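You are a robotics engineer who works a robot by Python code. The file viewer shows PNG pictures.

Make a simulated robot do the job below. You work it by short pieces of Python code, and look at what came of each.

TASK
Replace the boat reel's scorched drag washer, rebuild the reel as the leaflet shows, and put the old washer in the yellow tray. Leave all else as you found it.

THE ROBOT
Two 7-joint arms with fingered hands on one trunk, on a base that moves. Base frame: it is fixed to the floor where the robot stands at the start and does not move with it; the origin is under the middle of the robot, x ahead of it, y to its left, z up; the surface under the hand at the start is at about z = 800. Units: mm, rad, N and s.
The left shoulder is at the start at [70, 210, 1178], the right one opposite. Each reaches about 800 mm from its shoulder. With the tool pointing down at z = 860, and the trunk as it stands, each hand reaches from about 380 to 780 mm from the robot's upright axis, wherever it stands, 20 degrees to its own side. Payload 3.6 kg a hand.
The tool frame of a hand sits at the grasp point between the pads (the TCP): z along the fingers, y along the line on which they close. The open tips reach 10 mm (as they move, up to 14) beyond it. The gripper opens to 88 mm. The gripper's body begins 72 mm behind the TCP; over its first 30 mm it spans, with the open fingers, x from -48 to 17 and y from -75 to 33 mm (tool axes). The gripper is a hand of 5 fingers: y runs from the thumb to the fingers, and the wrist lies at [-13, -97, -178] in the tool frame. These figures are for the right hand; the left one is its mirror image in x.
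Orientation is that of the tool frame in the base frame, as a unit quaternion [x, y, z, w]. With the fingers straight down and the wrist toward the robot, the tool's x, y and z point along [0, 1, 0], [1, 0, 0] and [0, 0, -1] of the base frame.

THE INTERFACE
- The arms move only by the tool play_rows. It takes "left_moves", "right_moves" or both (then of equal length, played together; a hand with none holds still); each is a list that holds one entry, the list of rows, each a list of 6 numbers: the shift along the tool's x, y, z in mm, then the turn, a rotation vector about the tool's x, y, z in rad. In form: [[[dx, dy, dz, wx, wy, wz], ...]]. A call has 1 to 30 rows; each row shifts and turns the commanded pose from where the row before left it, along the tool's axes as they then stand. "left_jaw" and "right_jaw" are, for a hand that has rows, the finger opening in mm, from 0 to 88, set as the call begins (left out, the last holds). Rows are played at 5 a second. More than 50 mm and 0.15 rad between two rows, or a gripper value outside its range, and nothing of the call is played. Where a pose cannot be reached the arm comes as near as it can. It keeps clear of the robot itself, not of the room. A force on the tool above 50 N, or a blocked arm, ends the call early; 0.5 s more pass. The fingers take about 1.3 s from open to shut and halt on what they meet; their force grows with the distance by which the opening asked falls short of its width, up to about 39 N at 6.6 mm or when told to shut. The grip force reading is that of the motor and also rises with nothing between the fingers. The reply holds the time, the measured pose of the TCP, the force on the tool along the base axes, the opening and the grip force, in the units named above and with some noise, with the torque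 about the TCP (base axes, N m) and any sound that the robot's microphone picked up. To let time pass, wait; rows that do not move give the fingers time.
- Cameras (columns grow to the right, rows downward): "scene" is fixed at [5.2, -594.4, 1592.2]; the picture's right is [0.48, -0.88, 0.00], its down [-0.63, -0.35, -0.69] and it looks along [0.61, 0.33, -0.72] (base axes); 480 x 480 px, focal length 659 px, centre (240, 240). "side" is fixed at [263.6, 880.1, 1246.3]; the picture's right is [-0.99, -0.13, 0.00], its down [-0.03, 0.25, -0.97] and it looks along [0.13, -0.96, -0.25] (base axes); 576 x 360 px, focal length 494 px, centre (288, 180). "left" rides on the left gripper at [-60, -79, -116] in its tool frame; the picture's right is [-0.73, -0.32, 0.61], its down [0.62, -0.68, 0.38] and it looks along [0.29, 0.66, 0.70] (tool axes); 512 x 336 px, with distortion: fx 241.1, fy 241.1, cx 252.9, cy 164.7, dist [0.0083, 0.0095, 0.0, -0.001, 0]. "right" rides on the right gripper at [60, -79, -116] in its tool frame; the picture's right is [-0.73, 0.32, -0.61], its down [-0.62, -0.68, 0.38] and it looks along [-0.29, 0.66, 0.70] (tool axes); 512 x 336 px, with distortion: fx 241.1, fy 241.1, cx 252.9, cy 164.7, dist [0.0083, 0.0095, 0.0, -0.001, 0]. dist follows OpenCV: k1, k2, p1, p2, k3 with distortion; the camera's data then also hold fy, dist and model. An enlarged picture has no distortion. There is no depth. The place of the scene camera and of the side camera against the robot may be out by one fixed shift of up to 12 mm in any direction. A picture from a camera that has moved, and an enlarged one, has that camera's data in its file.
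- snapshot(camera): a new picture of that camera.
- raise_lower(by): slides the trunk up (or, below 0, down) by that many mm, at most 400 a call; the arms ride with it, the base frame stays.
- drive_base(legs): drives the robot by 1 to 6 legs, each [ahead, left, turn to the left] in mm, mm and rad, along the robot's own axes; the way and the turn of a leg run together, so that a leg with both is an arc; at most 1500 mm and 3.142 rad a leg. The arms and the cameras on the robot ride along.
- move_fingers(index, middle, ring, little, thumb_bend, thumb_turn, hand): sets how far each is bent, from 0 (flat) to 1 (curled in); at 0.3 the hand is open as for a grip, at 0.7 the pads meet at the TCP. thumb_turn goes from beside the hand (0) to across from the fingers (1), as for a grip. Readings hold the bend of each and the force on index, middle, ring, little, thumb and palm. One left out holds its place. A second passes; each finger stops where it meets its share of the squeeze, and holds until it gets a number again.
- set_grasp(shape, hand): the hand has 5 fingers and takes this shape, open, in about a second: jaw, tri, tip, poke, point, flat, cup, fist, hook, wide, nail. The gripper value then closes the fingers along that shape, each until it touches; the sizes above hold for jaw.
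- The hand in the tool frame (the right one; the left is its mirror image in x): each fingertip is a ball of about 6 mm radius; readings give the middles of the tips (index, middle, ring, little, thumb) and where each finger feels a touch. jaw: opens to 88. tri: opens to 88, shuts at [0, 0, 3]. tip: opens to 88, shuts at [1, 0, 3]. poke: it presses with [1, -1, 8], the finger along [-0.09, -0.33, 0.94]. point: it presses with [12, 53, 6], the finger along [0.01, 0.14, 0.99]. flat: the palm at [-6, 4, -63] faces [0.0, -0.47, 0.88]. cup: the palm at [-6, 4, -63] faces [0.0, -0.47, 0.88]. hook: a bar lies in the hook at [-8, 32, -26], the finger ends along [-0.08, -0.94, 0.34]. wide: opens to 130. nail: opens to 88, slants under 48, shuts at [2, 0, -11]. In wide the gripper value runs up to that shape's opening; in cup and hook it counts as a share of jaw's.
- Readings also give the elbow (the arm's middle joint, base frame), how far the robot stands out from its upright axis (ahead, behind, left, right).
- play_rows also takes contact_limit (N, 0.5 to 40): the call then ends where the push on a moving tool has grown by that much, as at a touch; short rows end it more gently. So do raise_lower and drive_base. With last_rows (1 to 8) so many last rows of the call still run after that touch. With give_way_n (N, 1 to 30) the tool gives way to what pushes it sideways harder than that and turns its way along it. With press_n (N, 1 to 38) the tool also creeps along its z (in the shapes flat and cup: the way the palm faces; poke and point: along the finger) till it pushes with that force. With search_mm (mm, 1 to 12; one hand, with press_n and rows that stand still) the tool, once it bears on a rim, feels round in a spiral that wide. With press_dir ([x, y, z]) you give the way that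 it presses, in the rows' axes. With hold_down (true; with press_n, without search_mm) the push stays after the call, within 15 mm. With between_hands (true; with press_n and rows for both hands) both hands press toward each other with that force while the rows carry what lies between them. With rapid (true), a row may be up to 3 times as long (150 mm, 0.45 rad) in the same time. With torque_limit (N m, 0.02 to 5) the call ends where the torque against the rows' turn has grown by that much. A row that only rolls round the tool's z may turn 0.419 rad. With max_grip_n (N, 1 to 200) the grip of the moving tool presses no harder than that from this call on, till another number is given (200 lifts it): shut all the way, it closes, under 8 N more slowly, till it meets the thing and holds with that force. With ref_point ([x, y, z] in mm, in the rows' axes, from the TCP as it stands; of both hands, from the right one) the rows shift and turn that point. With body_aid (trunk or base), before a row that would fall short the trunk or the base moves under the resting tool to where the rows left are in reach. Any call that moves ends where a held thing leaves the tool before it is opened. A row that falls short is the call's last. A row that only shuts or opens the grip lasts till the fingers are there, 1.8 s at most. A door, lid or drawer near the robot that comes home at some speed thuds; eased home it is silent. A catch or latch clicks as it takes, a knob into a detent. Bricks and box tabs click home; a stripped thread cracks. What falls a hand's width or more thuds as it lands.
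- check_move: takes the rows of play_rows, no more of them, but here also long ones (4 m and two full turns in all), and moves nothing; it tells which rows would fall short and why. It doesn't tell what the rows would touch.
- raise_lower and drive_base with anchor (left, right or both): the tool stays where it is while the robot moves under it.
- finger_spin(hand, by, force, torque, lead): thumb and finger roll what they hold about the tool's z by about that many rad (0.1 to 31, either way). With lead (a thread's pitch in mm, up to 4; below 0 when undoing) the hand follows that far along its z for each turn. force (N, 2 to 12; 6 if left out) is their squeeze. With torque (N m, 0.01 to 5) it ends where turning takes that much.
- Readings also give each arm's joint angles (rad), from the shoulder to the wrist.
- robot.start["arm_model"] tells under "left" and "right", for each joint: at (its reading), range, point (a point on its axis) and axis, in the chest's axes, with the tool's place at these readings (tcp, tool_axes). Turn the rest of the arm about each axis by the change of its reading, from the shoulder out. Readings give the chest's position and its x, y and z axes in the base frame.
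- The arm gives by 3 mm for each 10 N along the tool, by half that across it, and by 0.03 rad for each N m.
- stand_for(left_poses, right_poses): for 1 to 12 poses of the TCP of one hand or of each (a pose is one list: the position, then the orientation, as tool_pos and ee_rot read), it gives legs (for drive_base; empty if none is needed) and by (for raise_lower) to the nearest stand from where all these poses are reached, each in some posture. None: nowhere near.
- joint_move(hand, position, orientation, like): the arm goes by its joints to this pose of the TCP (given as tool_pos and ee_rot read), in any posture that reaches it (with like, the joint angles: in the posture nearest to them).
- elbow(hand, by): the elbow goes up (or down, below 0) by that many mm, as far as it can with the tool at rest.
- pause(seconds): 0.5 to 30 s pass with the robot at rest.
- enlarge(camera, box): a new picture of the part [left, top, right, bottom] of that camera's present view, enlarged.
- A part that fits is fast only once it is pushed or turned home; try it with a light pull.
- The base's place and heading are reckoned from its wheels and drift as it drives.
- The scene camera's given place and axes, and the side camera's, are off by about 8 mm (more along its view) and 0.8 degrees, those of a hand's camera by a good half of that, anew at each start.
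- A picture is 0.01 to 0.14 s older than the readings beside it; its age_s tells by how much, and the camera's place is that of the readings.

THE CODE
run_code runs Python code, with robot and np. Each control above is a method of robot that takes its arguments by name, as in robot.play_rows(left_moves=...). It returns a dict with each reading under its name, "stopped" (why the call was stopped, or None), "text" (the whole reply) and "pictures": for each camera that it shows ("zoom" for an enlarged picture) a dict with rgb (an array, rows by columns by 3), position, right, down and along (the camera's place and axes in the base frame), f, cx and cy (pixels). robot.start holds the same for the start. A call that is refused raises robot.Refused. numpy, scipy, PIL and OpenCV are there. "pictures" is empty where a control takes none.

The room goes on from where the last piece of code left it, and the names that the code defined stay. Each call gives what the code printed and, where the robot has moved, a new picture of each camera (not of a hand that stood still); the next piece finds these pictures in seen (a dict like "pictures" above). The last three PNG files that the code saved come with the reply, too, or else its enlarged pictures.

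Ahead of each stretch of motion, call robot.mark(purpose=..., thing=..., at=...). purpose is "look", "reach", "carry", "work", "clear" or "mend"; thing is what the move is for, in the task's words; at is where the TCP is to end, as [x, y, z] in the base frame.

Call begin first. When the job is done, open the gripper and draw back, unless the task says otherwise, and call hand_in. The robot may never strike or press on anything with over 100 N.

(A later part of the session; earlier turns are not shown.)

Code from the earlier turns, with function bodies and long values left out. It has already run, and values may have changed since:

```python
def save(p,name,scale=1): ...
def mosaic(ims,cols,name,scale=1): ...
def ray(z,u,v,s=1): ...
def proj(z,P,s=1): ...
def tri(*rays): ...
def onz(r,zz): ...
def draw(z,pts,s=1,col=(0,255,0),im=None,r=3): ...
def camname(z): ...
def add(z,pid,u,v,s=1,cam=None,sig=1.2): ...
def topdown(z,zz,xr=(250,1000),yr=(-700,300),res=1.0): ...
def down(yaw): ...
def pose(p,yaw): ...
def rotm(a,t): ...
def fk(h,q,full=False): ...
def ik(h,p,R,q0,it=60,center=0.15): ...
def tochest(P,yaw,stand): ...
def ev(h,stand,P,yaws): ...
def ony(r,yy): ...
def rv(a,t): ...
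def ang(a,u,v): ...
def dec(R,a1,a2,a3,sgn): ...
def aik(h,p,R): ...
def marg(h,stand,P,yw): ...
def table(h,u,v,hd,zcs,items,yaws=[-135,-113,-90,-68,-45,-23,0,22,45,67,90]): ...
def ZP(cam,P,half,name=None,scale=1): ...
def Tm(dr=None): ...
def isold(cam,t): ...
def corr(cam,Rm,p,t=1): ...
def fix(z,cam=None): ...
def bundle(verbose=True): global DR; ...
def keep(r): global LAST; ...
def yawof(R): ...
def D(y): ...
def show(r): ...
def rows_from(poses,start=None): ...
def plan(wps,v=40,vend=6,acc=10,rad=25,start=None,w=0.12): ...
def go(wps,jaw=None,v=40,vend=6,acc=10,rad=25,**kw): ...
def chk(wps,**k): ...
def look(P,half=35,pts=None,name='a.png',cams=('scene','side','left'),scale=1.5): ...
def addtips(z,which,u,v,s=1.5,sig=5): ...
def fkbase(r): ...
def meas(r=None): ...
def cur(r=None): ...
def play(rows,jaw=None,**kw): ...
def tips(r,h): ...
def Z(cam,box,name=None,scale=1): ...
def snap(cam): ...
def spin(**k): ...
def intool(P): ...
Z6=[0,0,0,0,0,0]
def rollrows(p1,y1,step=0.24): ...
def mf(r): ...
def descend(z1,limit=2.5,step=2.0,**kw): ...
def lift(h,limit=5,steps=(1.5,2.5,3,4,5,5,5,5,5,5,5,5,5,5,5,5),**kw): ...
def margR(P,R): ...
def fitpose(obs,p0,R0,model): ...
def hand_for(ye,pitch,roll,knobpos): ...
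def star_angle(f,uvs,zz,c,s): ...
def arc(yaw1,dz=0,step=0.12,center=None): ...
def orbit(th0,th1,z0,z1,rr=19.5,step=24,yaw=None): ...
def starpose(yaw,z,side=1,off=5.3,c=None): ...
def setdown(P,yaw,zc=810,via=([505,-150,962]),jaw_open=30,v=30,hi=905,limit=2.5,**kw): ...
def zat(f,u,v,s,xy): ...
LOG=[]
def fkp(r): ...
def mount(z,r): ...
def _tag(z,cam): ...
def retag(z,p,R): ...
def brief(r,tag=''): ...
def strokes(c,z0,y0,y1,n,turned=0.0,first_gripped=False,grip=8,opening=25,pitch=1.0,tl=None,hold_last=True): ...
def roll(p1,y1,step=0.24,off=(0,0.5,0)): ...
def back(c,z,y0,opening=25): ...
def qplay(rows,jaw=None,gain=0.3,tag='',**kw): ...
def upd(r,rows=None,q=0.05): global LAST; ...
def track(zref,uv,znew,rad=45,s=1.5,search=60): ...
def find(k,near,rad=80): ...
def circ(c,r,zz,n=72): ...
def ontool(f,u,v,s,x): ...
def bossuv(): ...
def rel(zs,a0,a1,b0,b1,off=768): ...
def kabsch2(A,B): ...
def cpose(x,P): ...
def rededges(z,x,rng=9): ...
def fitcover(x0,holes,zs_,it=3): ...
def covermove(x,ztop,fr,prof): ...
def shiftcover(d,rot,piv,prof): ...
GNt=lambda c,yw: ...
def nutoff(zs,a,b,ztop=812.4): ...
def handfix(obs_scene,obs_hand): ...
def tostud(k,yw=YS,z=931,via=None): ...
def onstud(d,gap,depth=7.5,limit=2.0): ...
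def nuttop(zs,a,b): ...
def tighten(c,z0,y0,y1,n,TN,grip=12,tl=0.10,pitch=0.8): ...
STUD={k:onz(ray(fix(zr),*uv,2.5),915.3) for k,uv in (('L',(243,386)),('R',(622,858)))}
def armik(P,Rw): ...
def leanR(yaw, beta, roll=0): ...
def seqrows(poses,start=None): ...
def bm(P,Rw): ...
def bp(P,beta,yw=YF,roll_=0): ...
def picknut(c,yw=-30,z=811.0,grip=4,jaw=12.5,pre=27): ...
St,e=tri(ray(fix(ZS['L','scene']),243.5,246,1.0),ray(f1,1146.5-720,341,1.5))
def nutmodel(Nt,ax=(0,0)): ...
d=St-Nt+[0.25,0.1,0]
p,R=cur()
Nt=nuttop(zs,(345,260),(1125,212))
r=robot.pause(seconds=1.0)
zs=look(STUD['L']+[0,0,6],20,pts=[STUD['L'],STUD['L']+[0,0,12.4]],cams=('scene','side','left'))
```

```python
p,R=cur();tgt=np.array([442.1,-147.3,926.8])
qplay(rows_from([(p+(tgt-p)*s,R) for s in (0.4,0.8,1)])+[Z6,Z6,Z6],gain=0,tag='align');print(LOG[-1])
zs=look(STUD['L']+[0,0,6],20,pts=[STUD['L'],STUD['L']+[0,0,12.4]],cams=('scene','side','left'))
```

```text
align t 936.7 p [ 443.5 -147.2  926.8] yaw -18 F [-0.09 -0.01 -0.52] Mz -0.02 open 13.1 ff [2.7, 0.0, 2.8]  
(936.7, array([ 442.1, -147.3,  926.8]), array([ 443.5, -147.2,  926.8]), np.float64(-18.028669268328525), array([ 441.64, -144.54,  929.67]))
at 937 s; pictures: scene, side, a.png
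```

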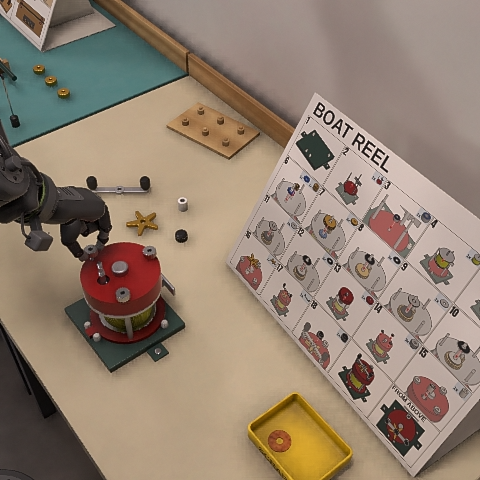

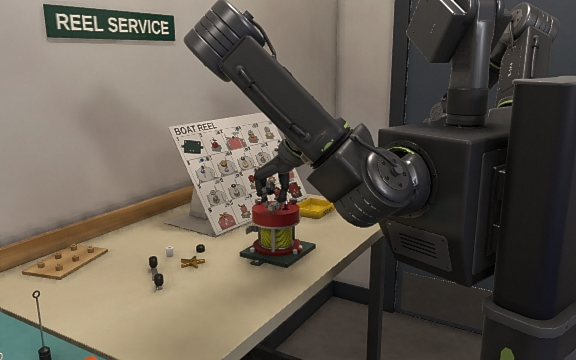

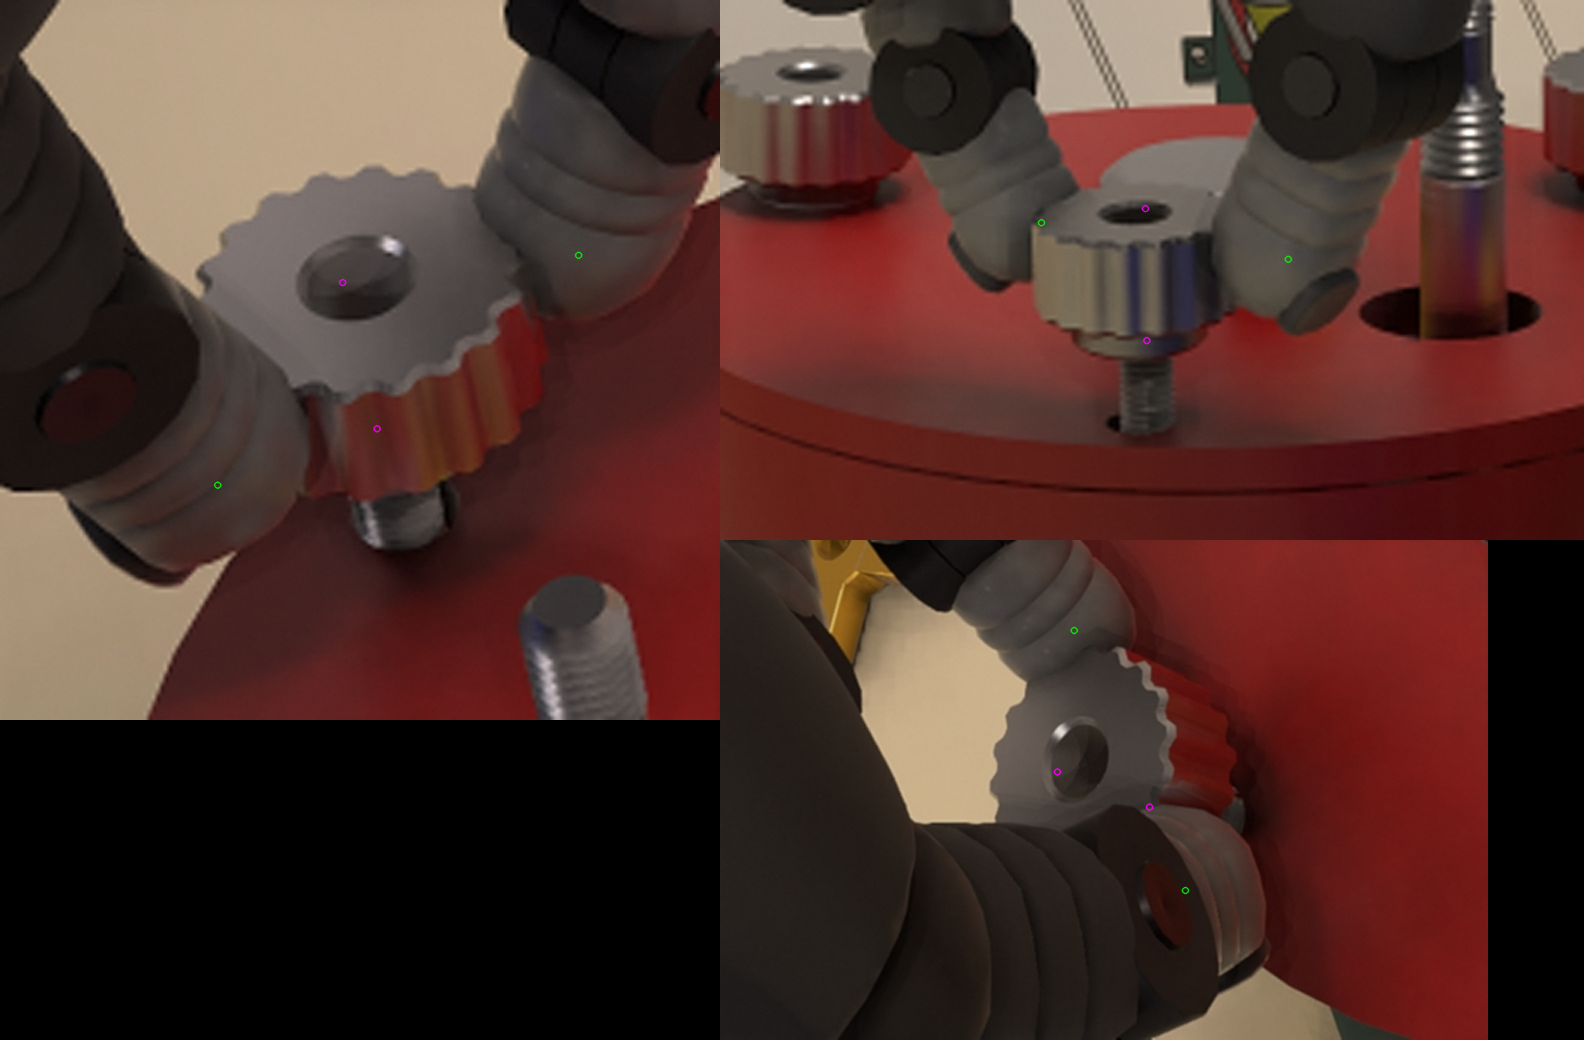

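```python
Nt=nuttop(zs,(357,279),(1135,212));print(St-Nt)
p,R=cur()
pr=[(0.7,0.3),(1,0.8),(1,1.5),(1,2.4),(1,3.4),(1,4.4),(1,5.3),(1,6.1),(1,6.8)]
r=play(rows_from([(p+[-0.35*s,0,-z],R) for s,z in pr]),contact_limit=2.0)
print(r.get('left_touch'))
zs=look(STUD['L']+[0,0,4],20,pts=[STUD['L'],STUD['L']+[0,0,6.6]],cams=('scene','side','left'))
```

```text
[ 443.28 -144.92  927.3 ] [0.05, 0.05]
[ -0.92   0.24 -12.  ]
t 938.7 stop: None | p [ 441.  -147.3  920.5] yaw -18.1 tilt [0.03 0.16] F [1.1, 0.6, 0.8] M [0.01, -0.05, -0.02] open 13.0 grip 3.1 ff [2.8, 0.1, 0.1, 0.0, 2.0, 0.1]
   tips [[-0.8, 13.9, 3.7], [6.6, -2.6, -44.7], [20.8, -5.2, -50.7], [29.9, -5.4, -55.8], [0.4, -13.7, 2.7]] q [2.475, 0.483, -2.278, 2.37, 1.428, -1.243, 2.182] chest z 1051.0
   * left_touch: [[0.6, 9.3, 4.5], -, -, -, [0.7, -7.7, 2.9]]
   * left joints allow a turn about the tool's z of: [3.142, -1.396]
   est [ 441.58 -147.3   920.11]
[[0.6, 9.3, 4.5], None, None, None, [0.7, -7.7, 2.9]]
at 939 s; pictures: scene, left, side, a.png
```

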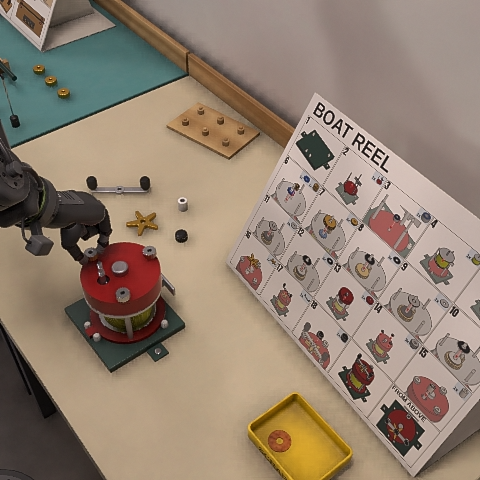

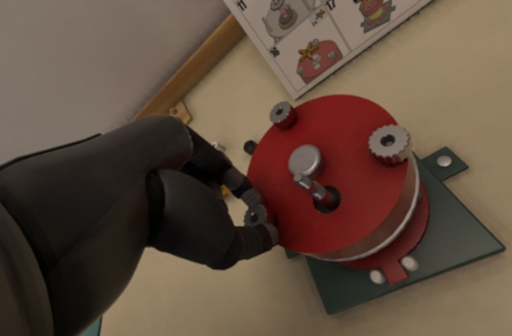

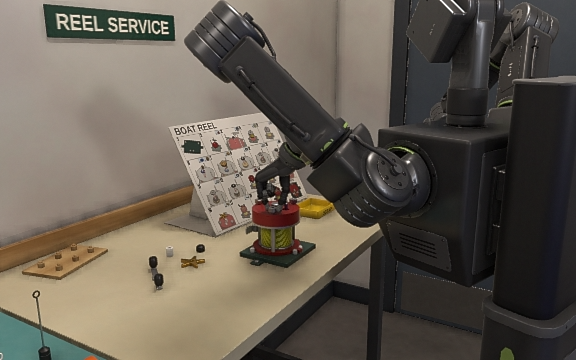

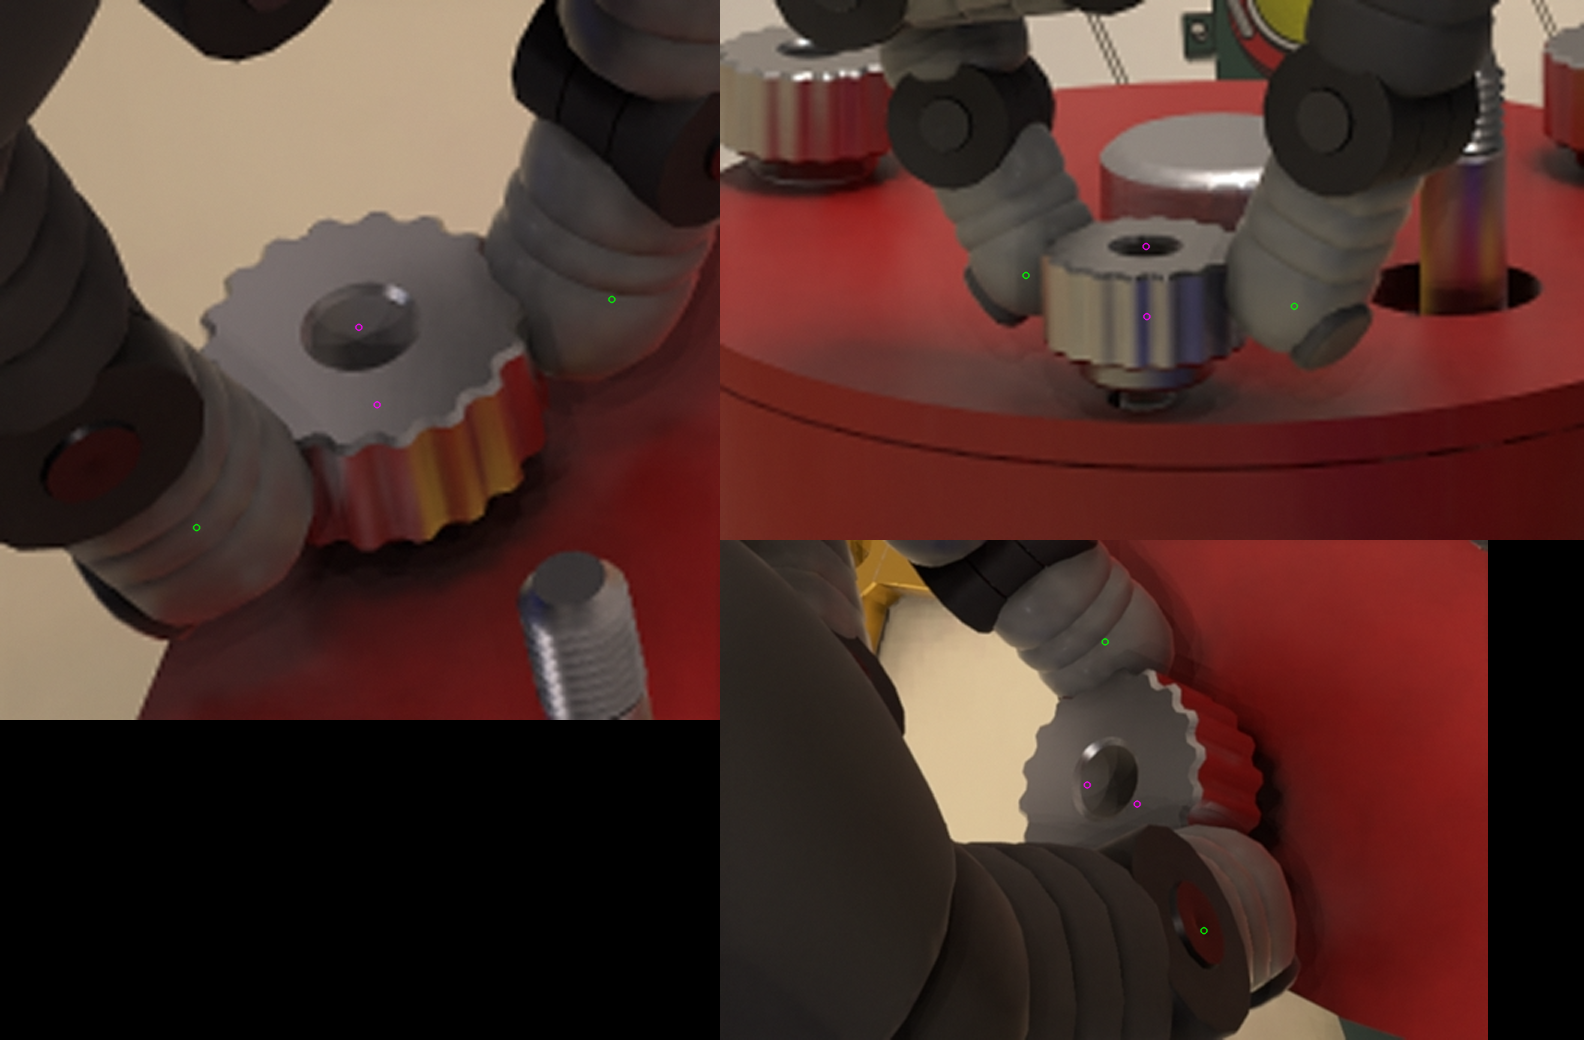

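```python
p,R=cur();c=(p+R.apply([0.3,0,0]))[:2]
robot.mark(purpose='work',thing='left thumb nut (screw on)',at=[*c,919])
r=qplay(roll([*(c+[0.3,0.8]),920.1],-90,step=0.2,off=(0.3,0,0))+[Z6],tag='turn')
TN=-72.0
zs=look(STUD['L']+[0,0,4],20,pts=[STUD['L'],STUD['L']+[0,0,6.6]],cams=('scene','left'),name='b.png')
r=qplay([Z6]+roll([*c,936],15,step=0.3),jaw=27,tag='back')
r=robot.set_grasp(shape='tri',hand='left');upd(r,[]);show(r)
zs=look(STUD['L']+[0,0,4],20,pts=[STUD['L'],STUD['L']+[0,0,6.6]],cams=('side','left'))
```

```text
turn t 940.9 p [ 441.1 -146.2  921.6] yaw -90 F [-1.9  1.7  1.4] Mz 0.0 open 13.1 ff [3.7, 0.1, 6.4]  
Traceback (most recent call last):
  File "code226", line 6, in <module>
    r=qplay([Z6]+roll([*c,936],15,step=0.3),jaw=27,tag='back')
  File "code80", line 2, in qplay
    def qplay(rows,jaw=None,gain=0.3,tag='',**kw): return _q(rows,jaw,gain,tag,**kw)
                                                          ~~^^^^^^^^^^^^^^^^^^^^^^^^
  File "code76", line 14, in qplay
    r=robot.play_rows(**a,**kw);LAST=r;m,Rm=meas(r)
Refused: row 3 steps farther than a row can; nothing moved
at 941 s; pictures: scene, left, side, b.png
```

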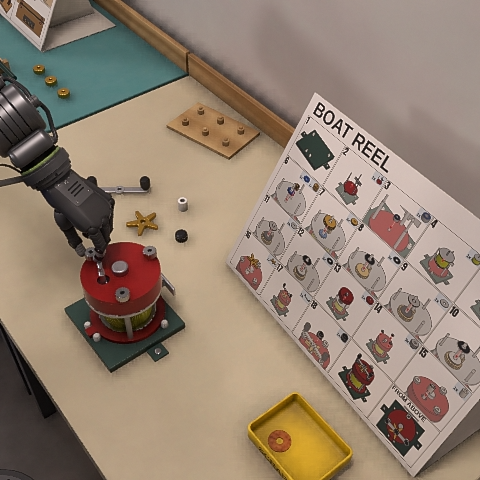

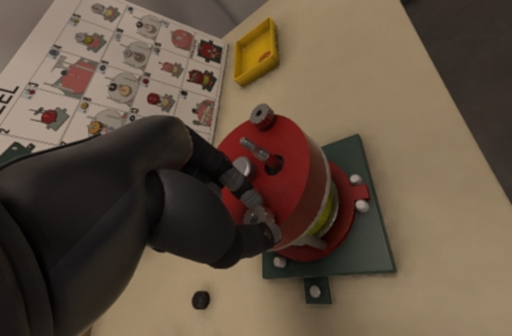

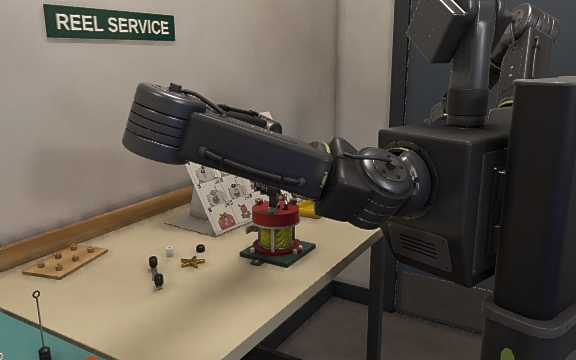

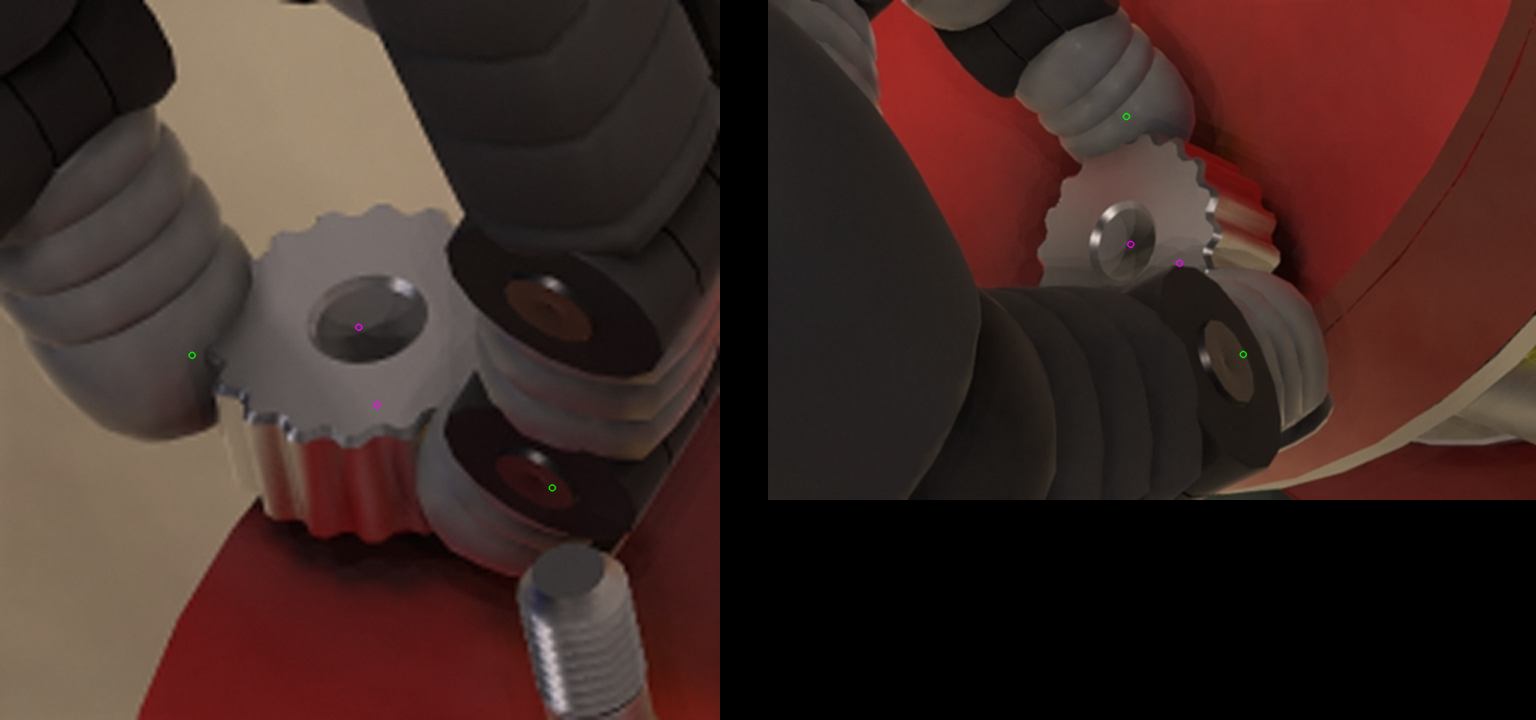

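```python
c=np.array([442.0,-145.3])
r=qplay([Z6]+roll([*c,935],14,step=0.145),jaw=27,tag='back')
r=robot.set_grasp(shape='tri',hand='left');upd(r,[]);show(r)
zs=look(STUD['L']+[0,0,4],20,pts=[STUD['L'],STUD['L']+[0,0,6.6]],cams=('side','left'))
```

```text
back t 945.2 p [ 441.1 -145.3  934.9] yaw 14 F [-0.5  0.3 -0.6] Mz -0.01 open 27.7 ff [0.0, 0.0, 0.0]  
t 946.1 stop: None | p [ 441.  -145.4  934.9] yaw 13.8 tilt [-0.18  0.14] F [-0.5, 1.0, -0.6] M [-0.05, -0.03, 0.0] open 80.9 grip 0.0 ff [0.0, 0.0, 0.1, 0.0, 0.1, 0.0]
   tips [[-4.6, 50.2, 1.3], [7.3, 45.9, 3.6], [21.1, -5.8, -47.4], [29.8, -5.8, -52.6], [-0.1, -50.1, 0.6]] q [2.576, 0.232, -2.354, 2.189, 1.852, -1.3, 2.478] chest z 1049.2
at 946 s; pictures: scene, left, side, a.png
```

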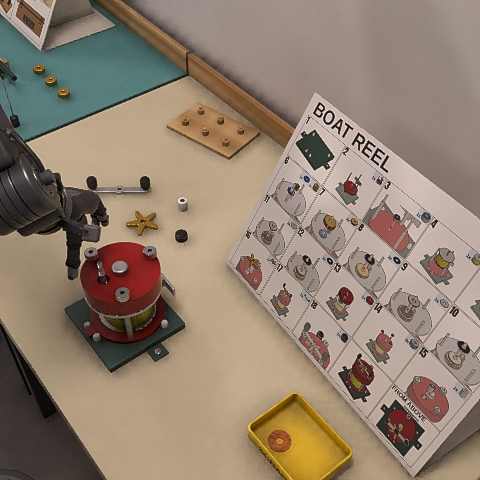

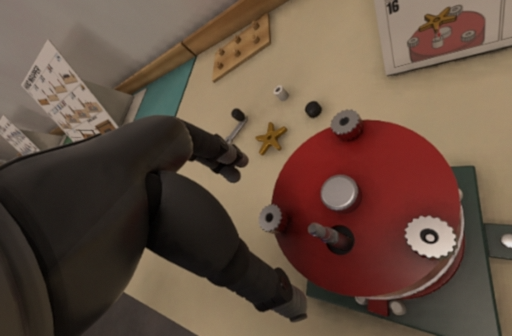

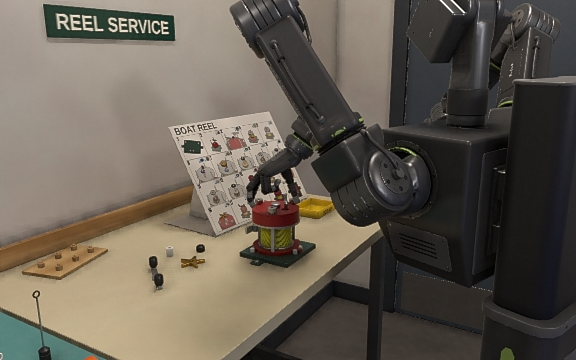

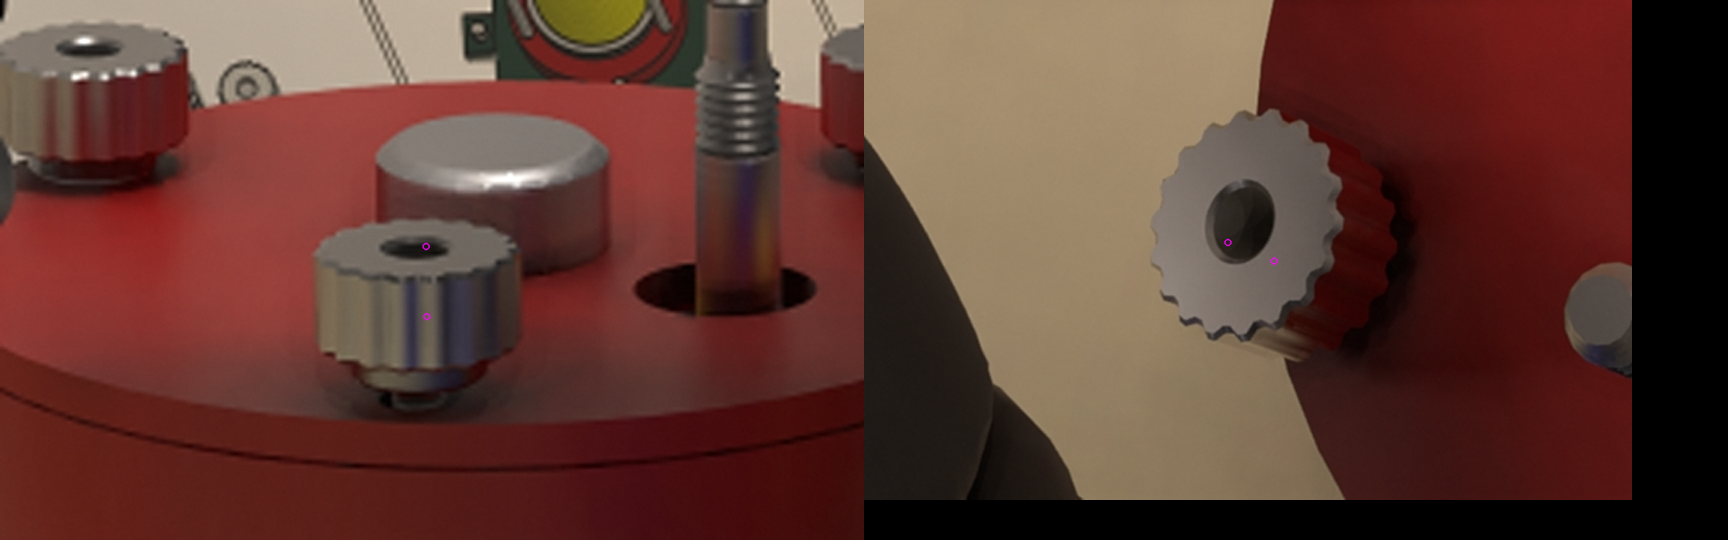

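```python
f1,f2=[fix(z) for z in zs]
A=onz(ray(f2,1240-864,221,1.5),921.9);B_=onz(ray(f1,415,247,1.5),921.9);print(A,B_)
c=np.array([A[0]-0.3,A[1]+0.3]);STUD['L'][:2]=[443.2,-144.9];Z0=921.3
p,R=cur();g=GNt(c,15)
qplay(rows_from([(np.r_[p[:2]+(g-p[:2])*s,p[2]+(Z0-0.15-p[2])*t],D(14+s)) for s,t in ((0.4,0.08),(0.75,0.22),(0.95,0.42),(1,0.62),(1,0.8),(1,0.93),(1,1))]),jaw=25,tag='down',gain=0)
TN=strokes(c,Z0,15,-92,4,turned=TN,grip=7,pitch=0.8,hold_last=True);print(TN)
zs=look(STUD['L']+[0,0,4],20,pts=[STUD['L']+[0,0,4],STUD['L']+[0,0,6.6]],cams=('scene','left'))
```

```text
[ 443.6  -146.14  921.9 ] [ 443.33 -144.57  921.9 ]
down t 948.0 p [ 443.2 -146.   921.3] yaw 15 F [ 0.3  0.6 -0.7] Mz 0.0 open 24.3 ff [0.0, 0.0, 0.0]  
turn t 951.2 p [ 444.5 -145.5  921.9] yaw -92 F [-2.11  2.04 -0.2 ] Mz 0.0 open 9.1 ff [3.7, 2.7, 7.6]  
back t 954.3 p [ 442.9 -145.6  921.6] yaw 15 F [-0.1  0.4  0. ] Mz 0.01 open 22.3 ff [0.0, 0.0, 0.0]  
turn t 957.5 p [ 442.8 -145.3  920.5] yaw -92 F [ 0.83  1.59 -0.05] Mz 0.0 open 10.0 ff [2.9, 3.8, 7.8]  
back t 960.7 p [ 443.4 -146.3  920.7] yaw 15 F [0.6 0.2 0.1] Mz -0.02 open 23.1 ff [0.0, 0.1, 0.0]  
turn t 963.9 p [ 441.7 -144.9  920.6] yaw -92 F [-1.68  1.56  0.15] Mz 0.01 open 9.0 ff [3.4, 3.2, 7.3]  
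back t 966.9 p [ 442.7 -145.6  919.8] yaw 15 F [-0.3 -0.7  0.1] Mz -0.02 open 24.6 ff [0.0, 0.0, 0.1]  
turn t 970.3 p [ 443.1 -145.1  920.1] yaw -92 F [ 0.   -0.68 -0.26] Mz 0.02 open 11.5 ff [2.1, 2.6, 3.7]  
-500.0538483596433
at 970 s; pictures: scene, left, side, a.png
```

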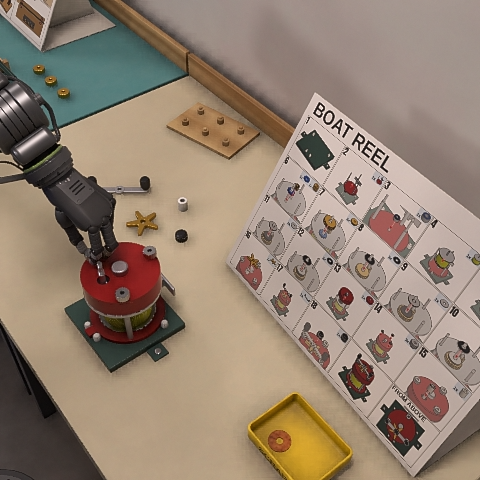

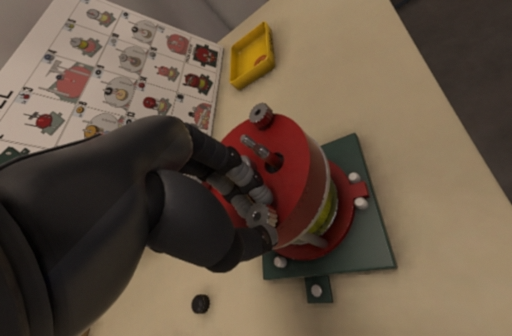

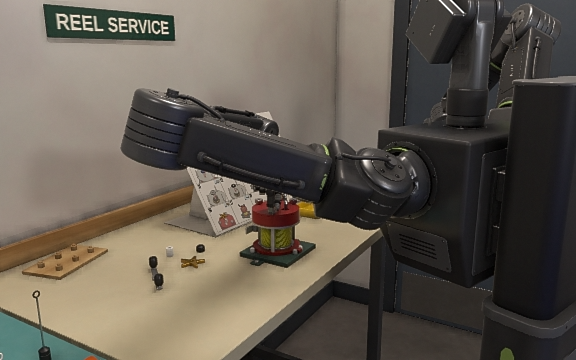

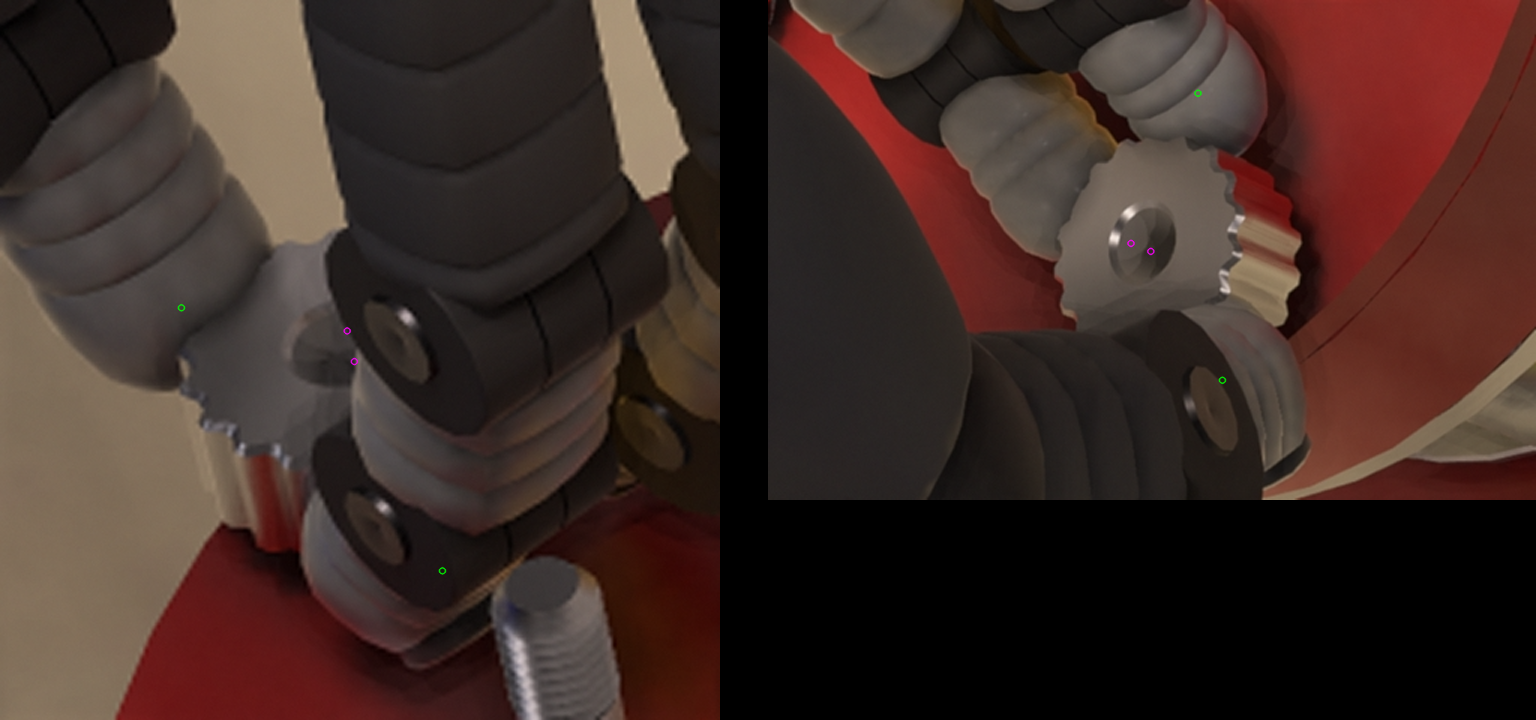

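```python
c=c+[-0.3,0.4];Z0=921.6
back(c,Z0+0.8*TN/360,15)
TN=strokes(c,Z0,15,-92,5,turned=TN,grip=7,pitch=0.8,hold_last=False);print(TN)
zs=look(STUD['L']+[0,0,4],20,pts=[STUD['L']+[0,0,4],STUD['L']+[0,0,6.6]],cams=('side','left'))
```

```text
back t 973.3 p [ 442.9 -145.8  921.7] yaw 15 F [-0.3 -0.6 -0.4] Mz 0.03 open 25.2 ff [0.0, 0.0, 0.0]  
turn t 976.8 p [ 442.6 -144.9  918.9] yaw -92 F [-2.52 -0.28  0.51] Mz 0.01 open 11.0 ff [3.1, 4.3, 6.4]  
back t 979.8 p [ 444. -147.  920.] yaw 15 F [-1.2 -0.3  0. ] Mz 0.0 open 23.4 ff [0.1, 0.0, 0.0]  
turn t 983.3 p [ 442.4 -144.5  922. ] yaw -92 F [-1.26 -0.34  0.02] Mz 0.05 open 8.5 ff [2.8, 4.3, 5.0]  
back t 986.3 p [ 441.2 -144.4  921.2] yaw 15 F [-0.3  0.7  0.5] Mz -0.01 open 25.4 ff [0.0, 0.0, 0.0]  
turn t 989.9 p [ 444.5 -145.2  920. ] yaw -92 F [-0.43 -0.35  1.1 ] Mz 0.01 open 11.3 ff [3.9, 3.2, 5.9]  
back t 992.9 p [ 441.9 -145.1  921. ] yaw 15 F [ 0.2  0.9 -0.4] Mz 0.02 open 25.4 ff [0.1, 0.1, 0.1]  
turn t 996.2 p [ 443.3 -145.   918.4] yaw -92 F [0.03 0.63 1.38] Mz 0.04 open 11.5 ff [1.5, 4.0, 4.6]  
back t 999.3 p [ 443.2 -145.3  919.5] yaw 15 F [-0.9  0.2 -0.6] Mz 0.01 open 25.8 ff [0.0, 0.0, 0.0]  
turn t 1002.5 p [ 442.3 -143.8  918.3] yaw -92 F [-2.73  1.98  1.32] Mz 0.0 open 11.3 ff [3.3, 3.0, 7.9]  
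back t 1005.9 p [ 441.6 -146.6  918.4] yaw 15 F [ 0.4 -0.1  0.4] Mz 0.01 open 24.2 ff [0.1, 0.1, 0.1]  
-1035.050901771985
at 1006 s; pictures: scene, left, side, a.png
```

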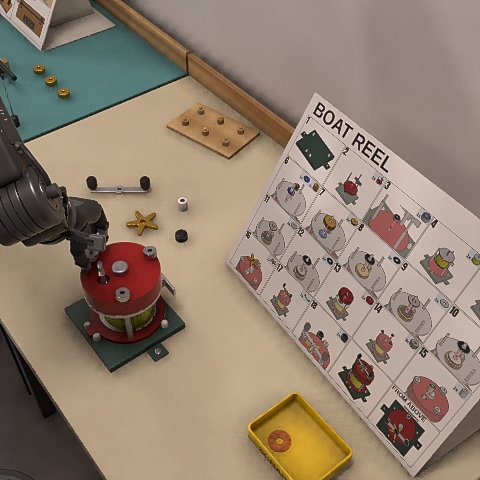

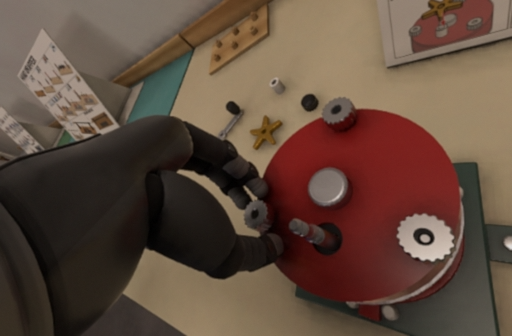

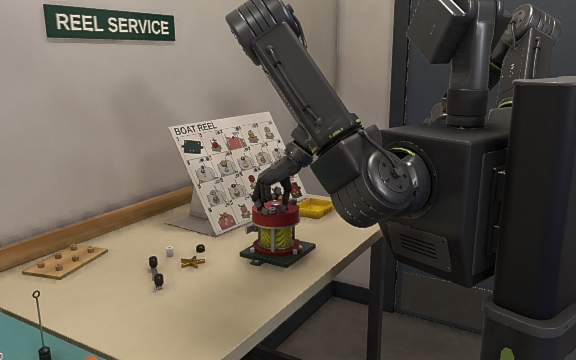

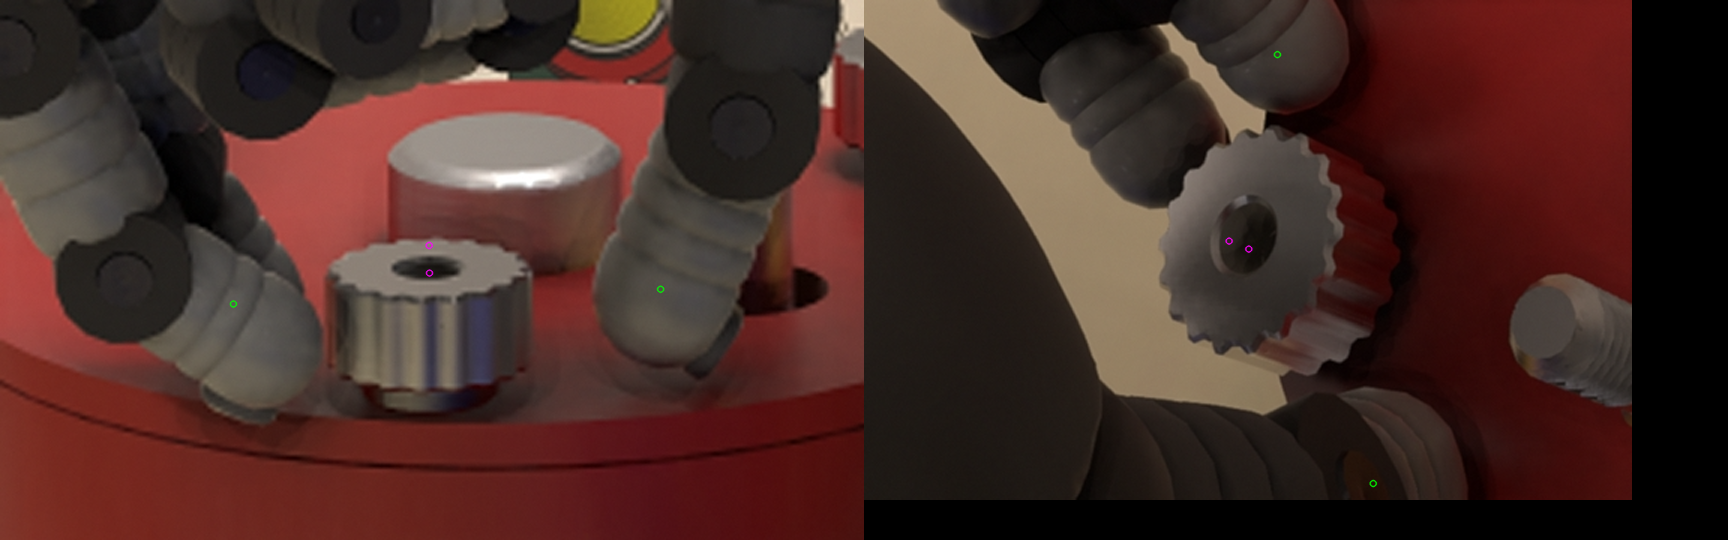

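```python
f1,f2=[fix(z) for z in zs]
A=onz(ray(f2,1243-864,235,1.5),919.8);print(A,intool(A),cur()[0],c)
def tighten2(c,z0,y0,y1,n,TN,grip=13,tl=0.06,pitch=0.8,step=0.2):
    for k in range(n):
        p,R=cur();ya=yawof(R);d=y1-ya;g=np.r_[GNt(c,ya),z0+pitch*TN/360]
        qplay(rows_from([(g,R)])+[Z6],jaw=0,max_grip_n=grip,tag='grip')
        r=qplay(roll([*c,z0+pitch*(TN+d)/360],y1,step=step)+[Z6,Z6],tag='turn',torque_limit=tl)
        TN+=yawof(cur()[1])-ya
        if r['stopped']: return TN,True
        if k<n-1: back(c,z0+pitch*TN/360,y0)
    return TN,False
c=np.array([443.4,-145.0]);Z0=921.9
TN,st=tighten2(c,Z0,15,-92,3,TN);print(TN,st)
zs=look(STUD['L']+[0,0,4],20,pts=[STUD['L']+[0,0,4],STUD['L']+[0,0,6.6]],cams=('scene','side','left'))
```

```text
[ 444.27 -144.87  919.8 ] [ 0.44  2.22 -0.77] [ 442.24 -145.88  919.03] [ 443.   -145.44]
grip t 1006.8 p [ 443.3 -146.3  920.1] yaw 15 F [ 1.1 -0.2  0.4] Mz -0.02 open 11.4 ff [3.4, 2.4, 5.4]  
turn t 1009.8 p [ 441.8 -143.2  919.8] yaw -92 F [-3.34  0.81 -0.08] Mz 0.04 open 10.7 ff [7.7, 7.1, 11.7]  
back t 1012.9 p [ 443.2 -145.3  919.7] yaw 15 F [-0.2  0.8  0.1] Mz -0.01 open 25.2 ff [0.0, 0.1, 0.0]  
grip t 1014.6 p [ 443.2 -145.3  919.2] yaw 15 F [0.3 1.5 0.6] Mz -0.02 open 11.6 ff [7.3, 6.5, 11.8]  
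turn t 1017.4 p [ 443.7 -145.3  920.6] yaw -92 F [-0.25 -0.73  0.15] Mz 0.01 open 9.3 ff [6.7, 6.3, 10.9]  
back t 1020.4 p [ 443.6 -145.4  919.3] yaw 15 F [-0.1  0.4  0.4] Mz -0.02 open 25.3 ff [0.0, 0.0, 0.1]  
grip t 1022.3 p [ 442.4 -147.4  919.5] yaw 15 F [-1.  -1.5 -0.2] Mz 0.02 open 9.5 ff [4.1, 5.1, 9.6]  
turn t 1024.8 p [ 443.4 -144.3  919.2] yaw -59 F [ 1.3 -1.7  1.1] Mz 0.09 open 8.0 ff [7.4, 11.3, 13.7] stopped in row 9 (left hand): the torque grew by the amount asked; the commanded pose is now the measured one 
-1323.1261225962592 True
at 1025 s; pictures: scene, left, side, a.png
```

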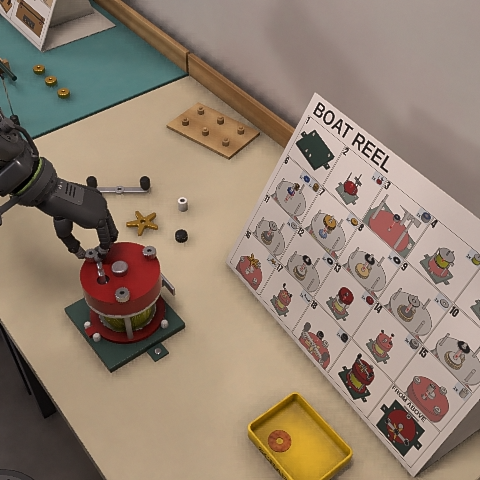

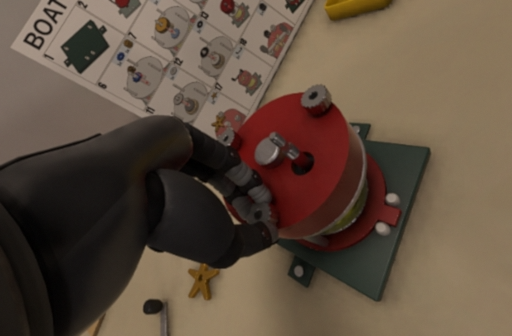

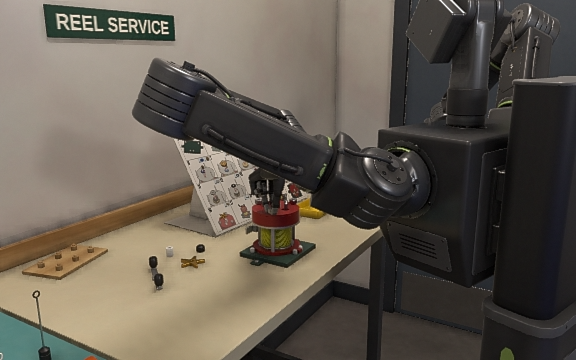

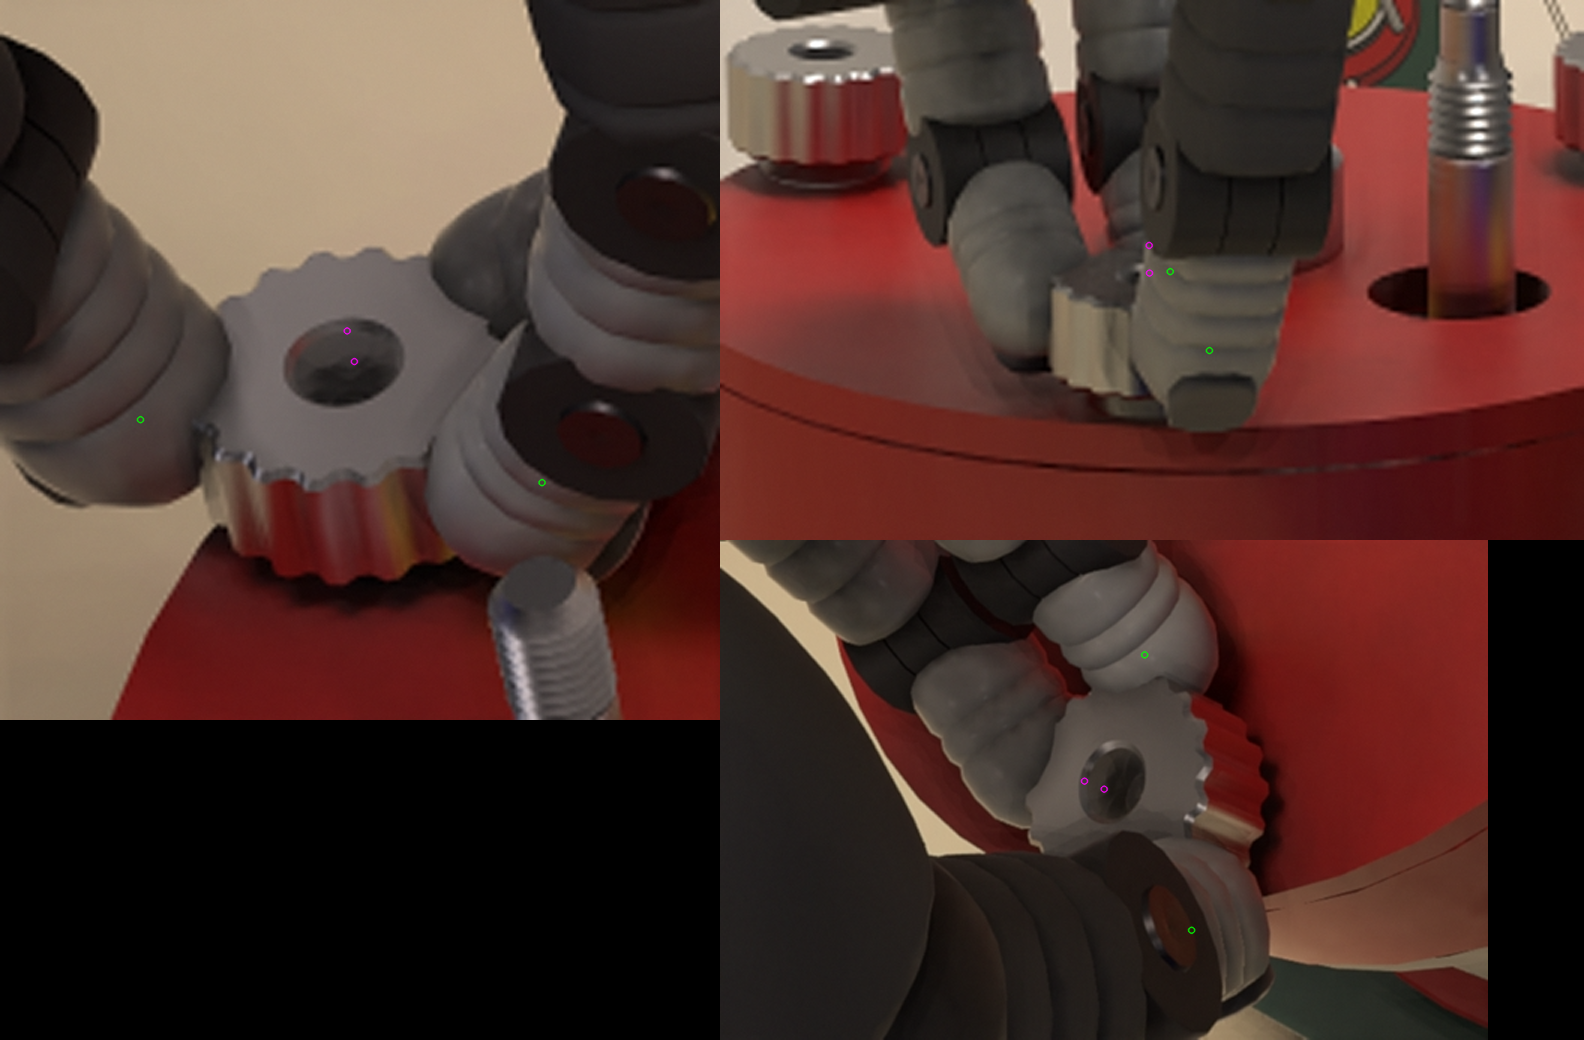

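```python
c=np.array([443.3,-144.6])
back(c,919.2,-25)
za=ZP('scene',STUD['L']+[0,0,4],14);zb=ZP('side',STUD['L']+[0,0,0],14)
qplay([Z6]*2,jaw=0,max_grip_n=14,tag='grip')
r=qplay(roll([*c,919.2],-55,step=0.09)+[Z6,Z6],tag='turn',torque_limit=0.07)
zc=ZP('scene',STUD['L']+[0,0,4],14);zd=ZP('side',STUD['L']+[0,0,0],14)
mosaic([za,zb,zc,zd],2,'a.png',1.2)
```

```text
back t 1027.0 p [ 442.3 -144.8  920.1] yaw -25 F [-0.2 -0.1  0.8] Mz 0.02 open 23.0 ff [0.0, 0.1, 0.0]  
grip t 1028.7 p [ 442.3 -145.3  919.9] yaw -25 F [ 0.56 -0.83  0.05] Mz -0.01 open 9.7 ff [6.2, 4.5, 9.2]  
turn t 1030.5 p [ 442.8 -144.3  918.5] yaw -46 F [1.4 0.4 0.2] Mz 0.06 open 10.3 ff [8.4, 9.2, 12.1] stopped in row 7 (left hand): the torque grew by the amount asked; the commanded pose is now the measured one
at 1030 s; pictures: scene, left, side, a.png
```

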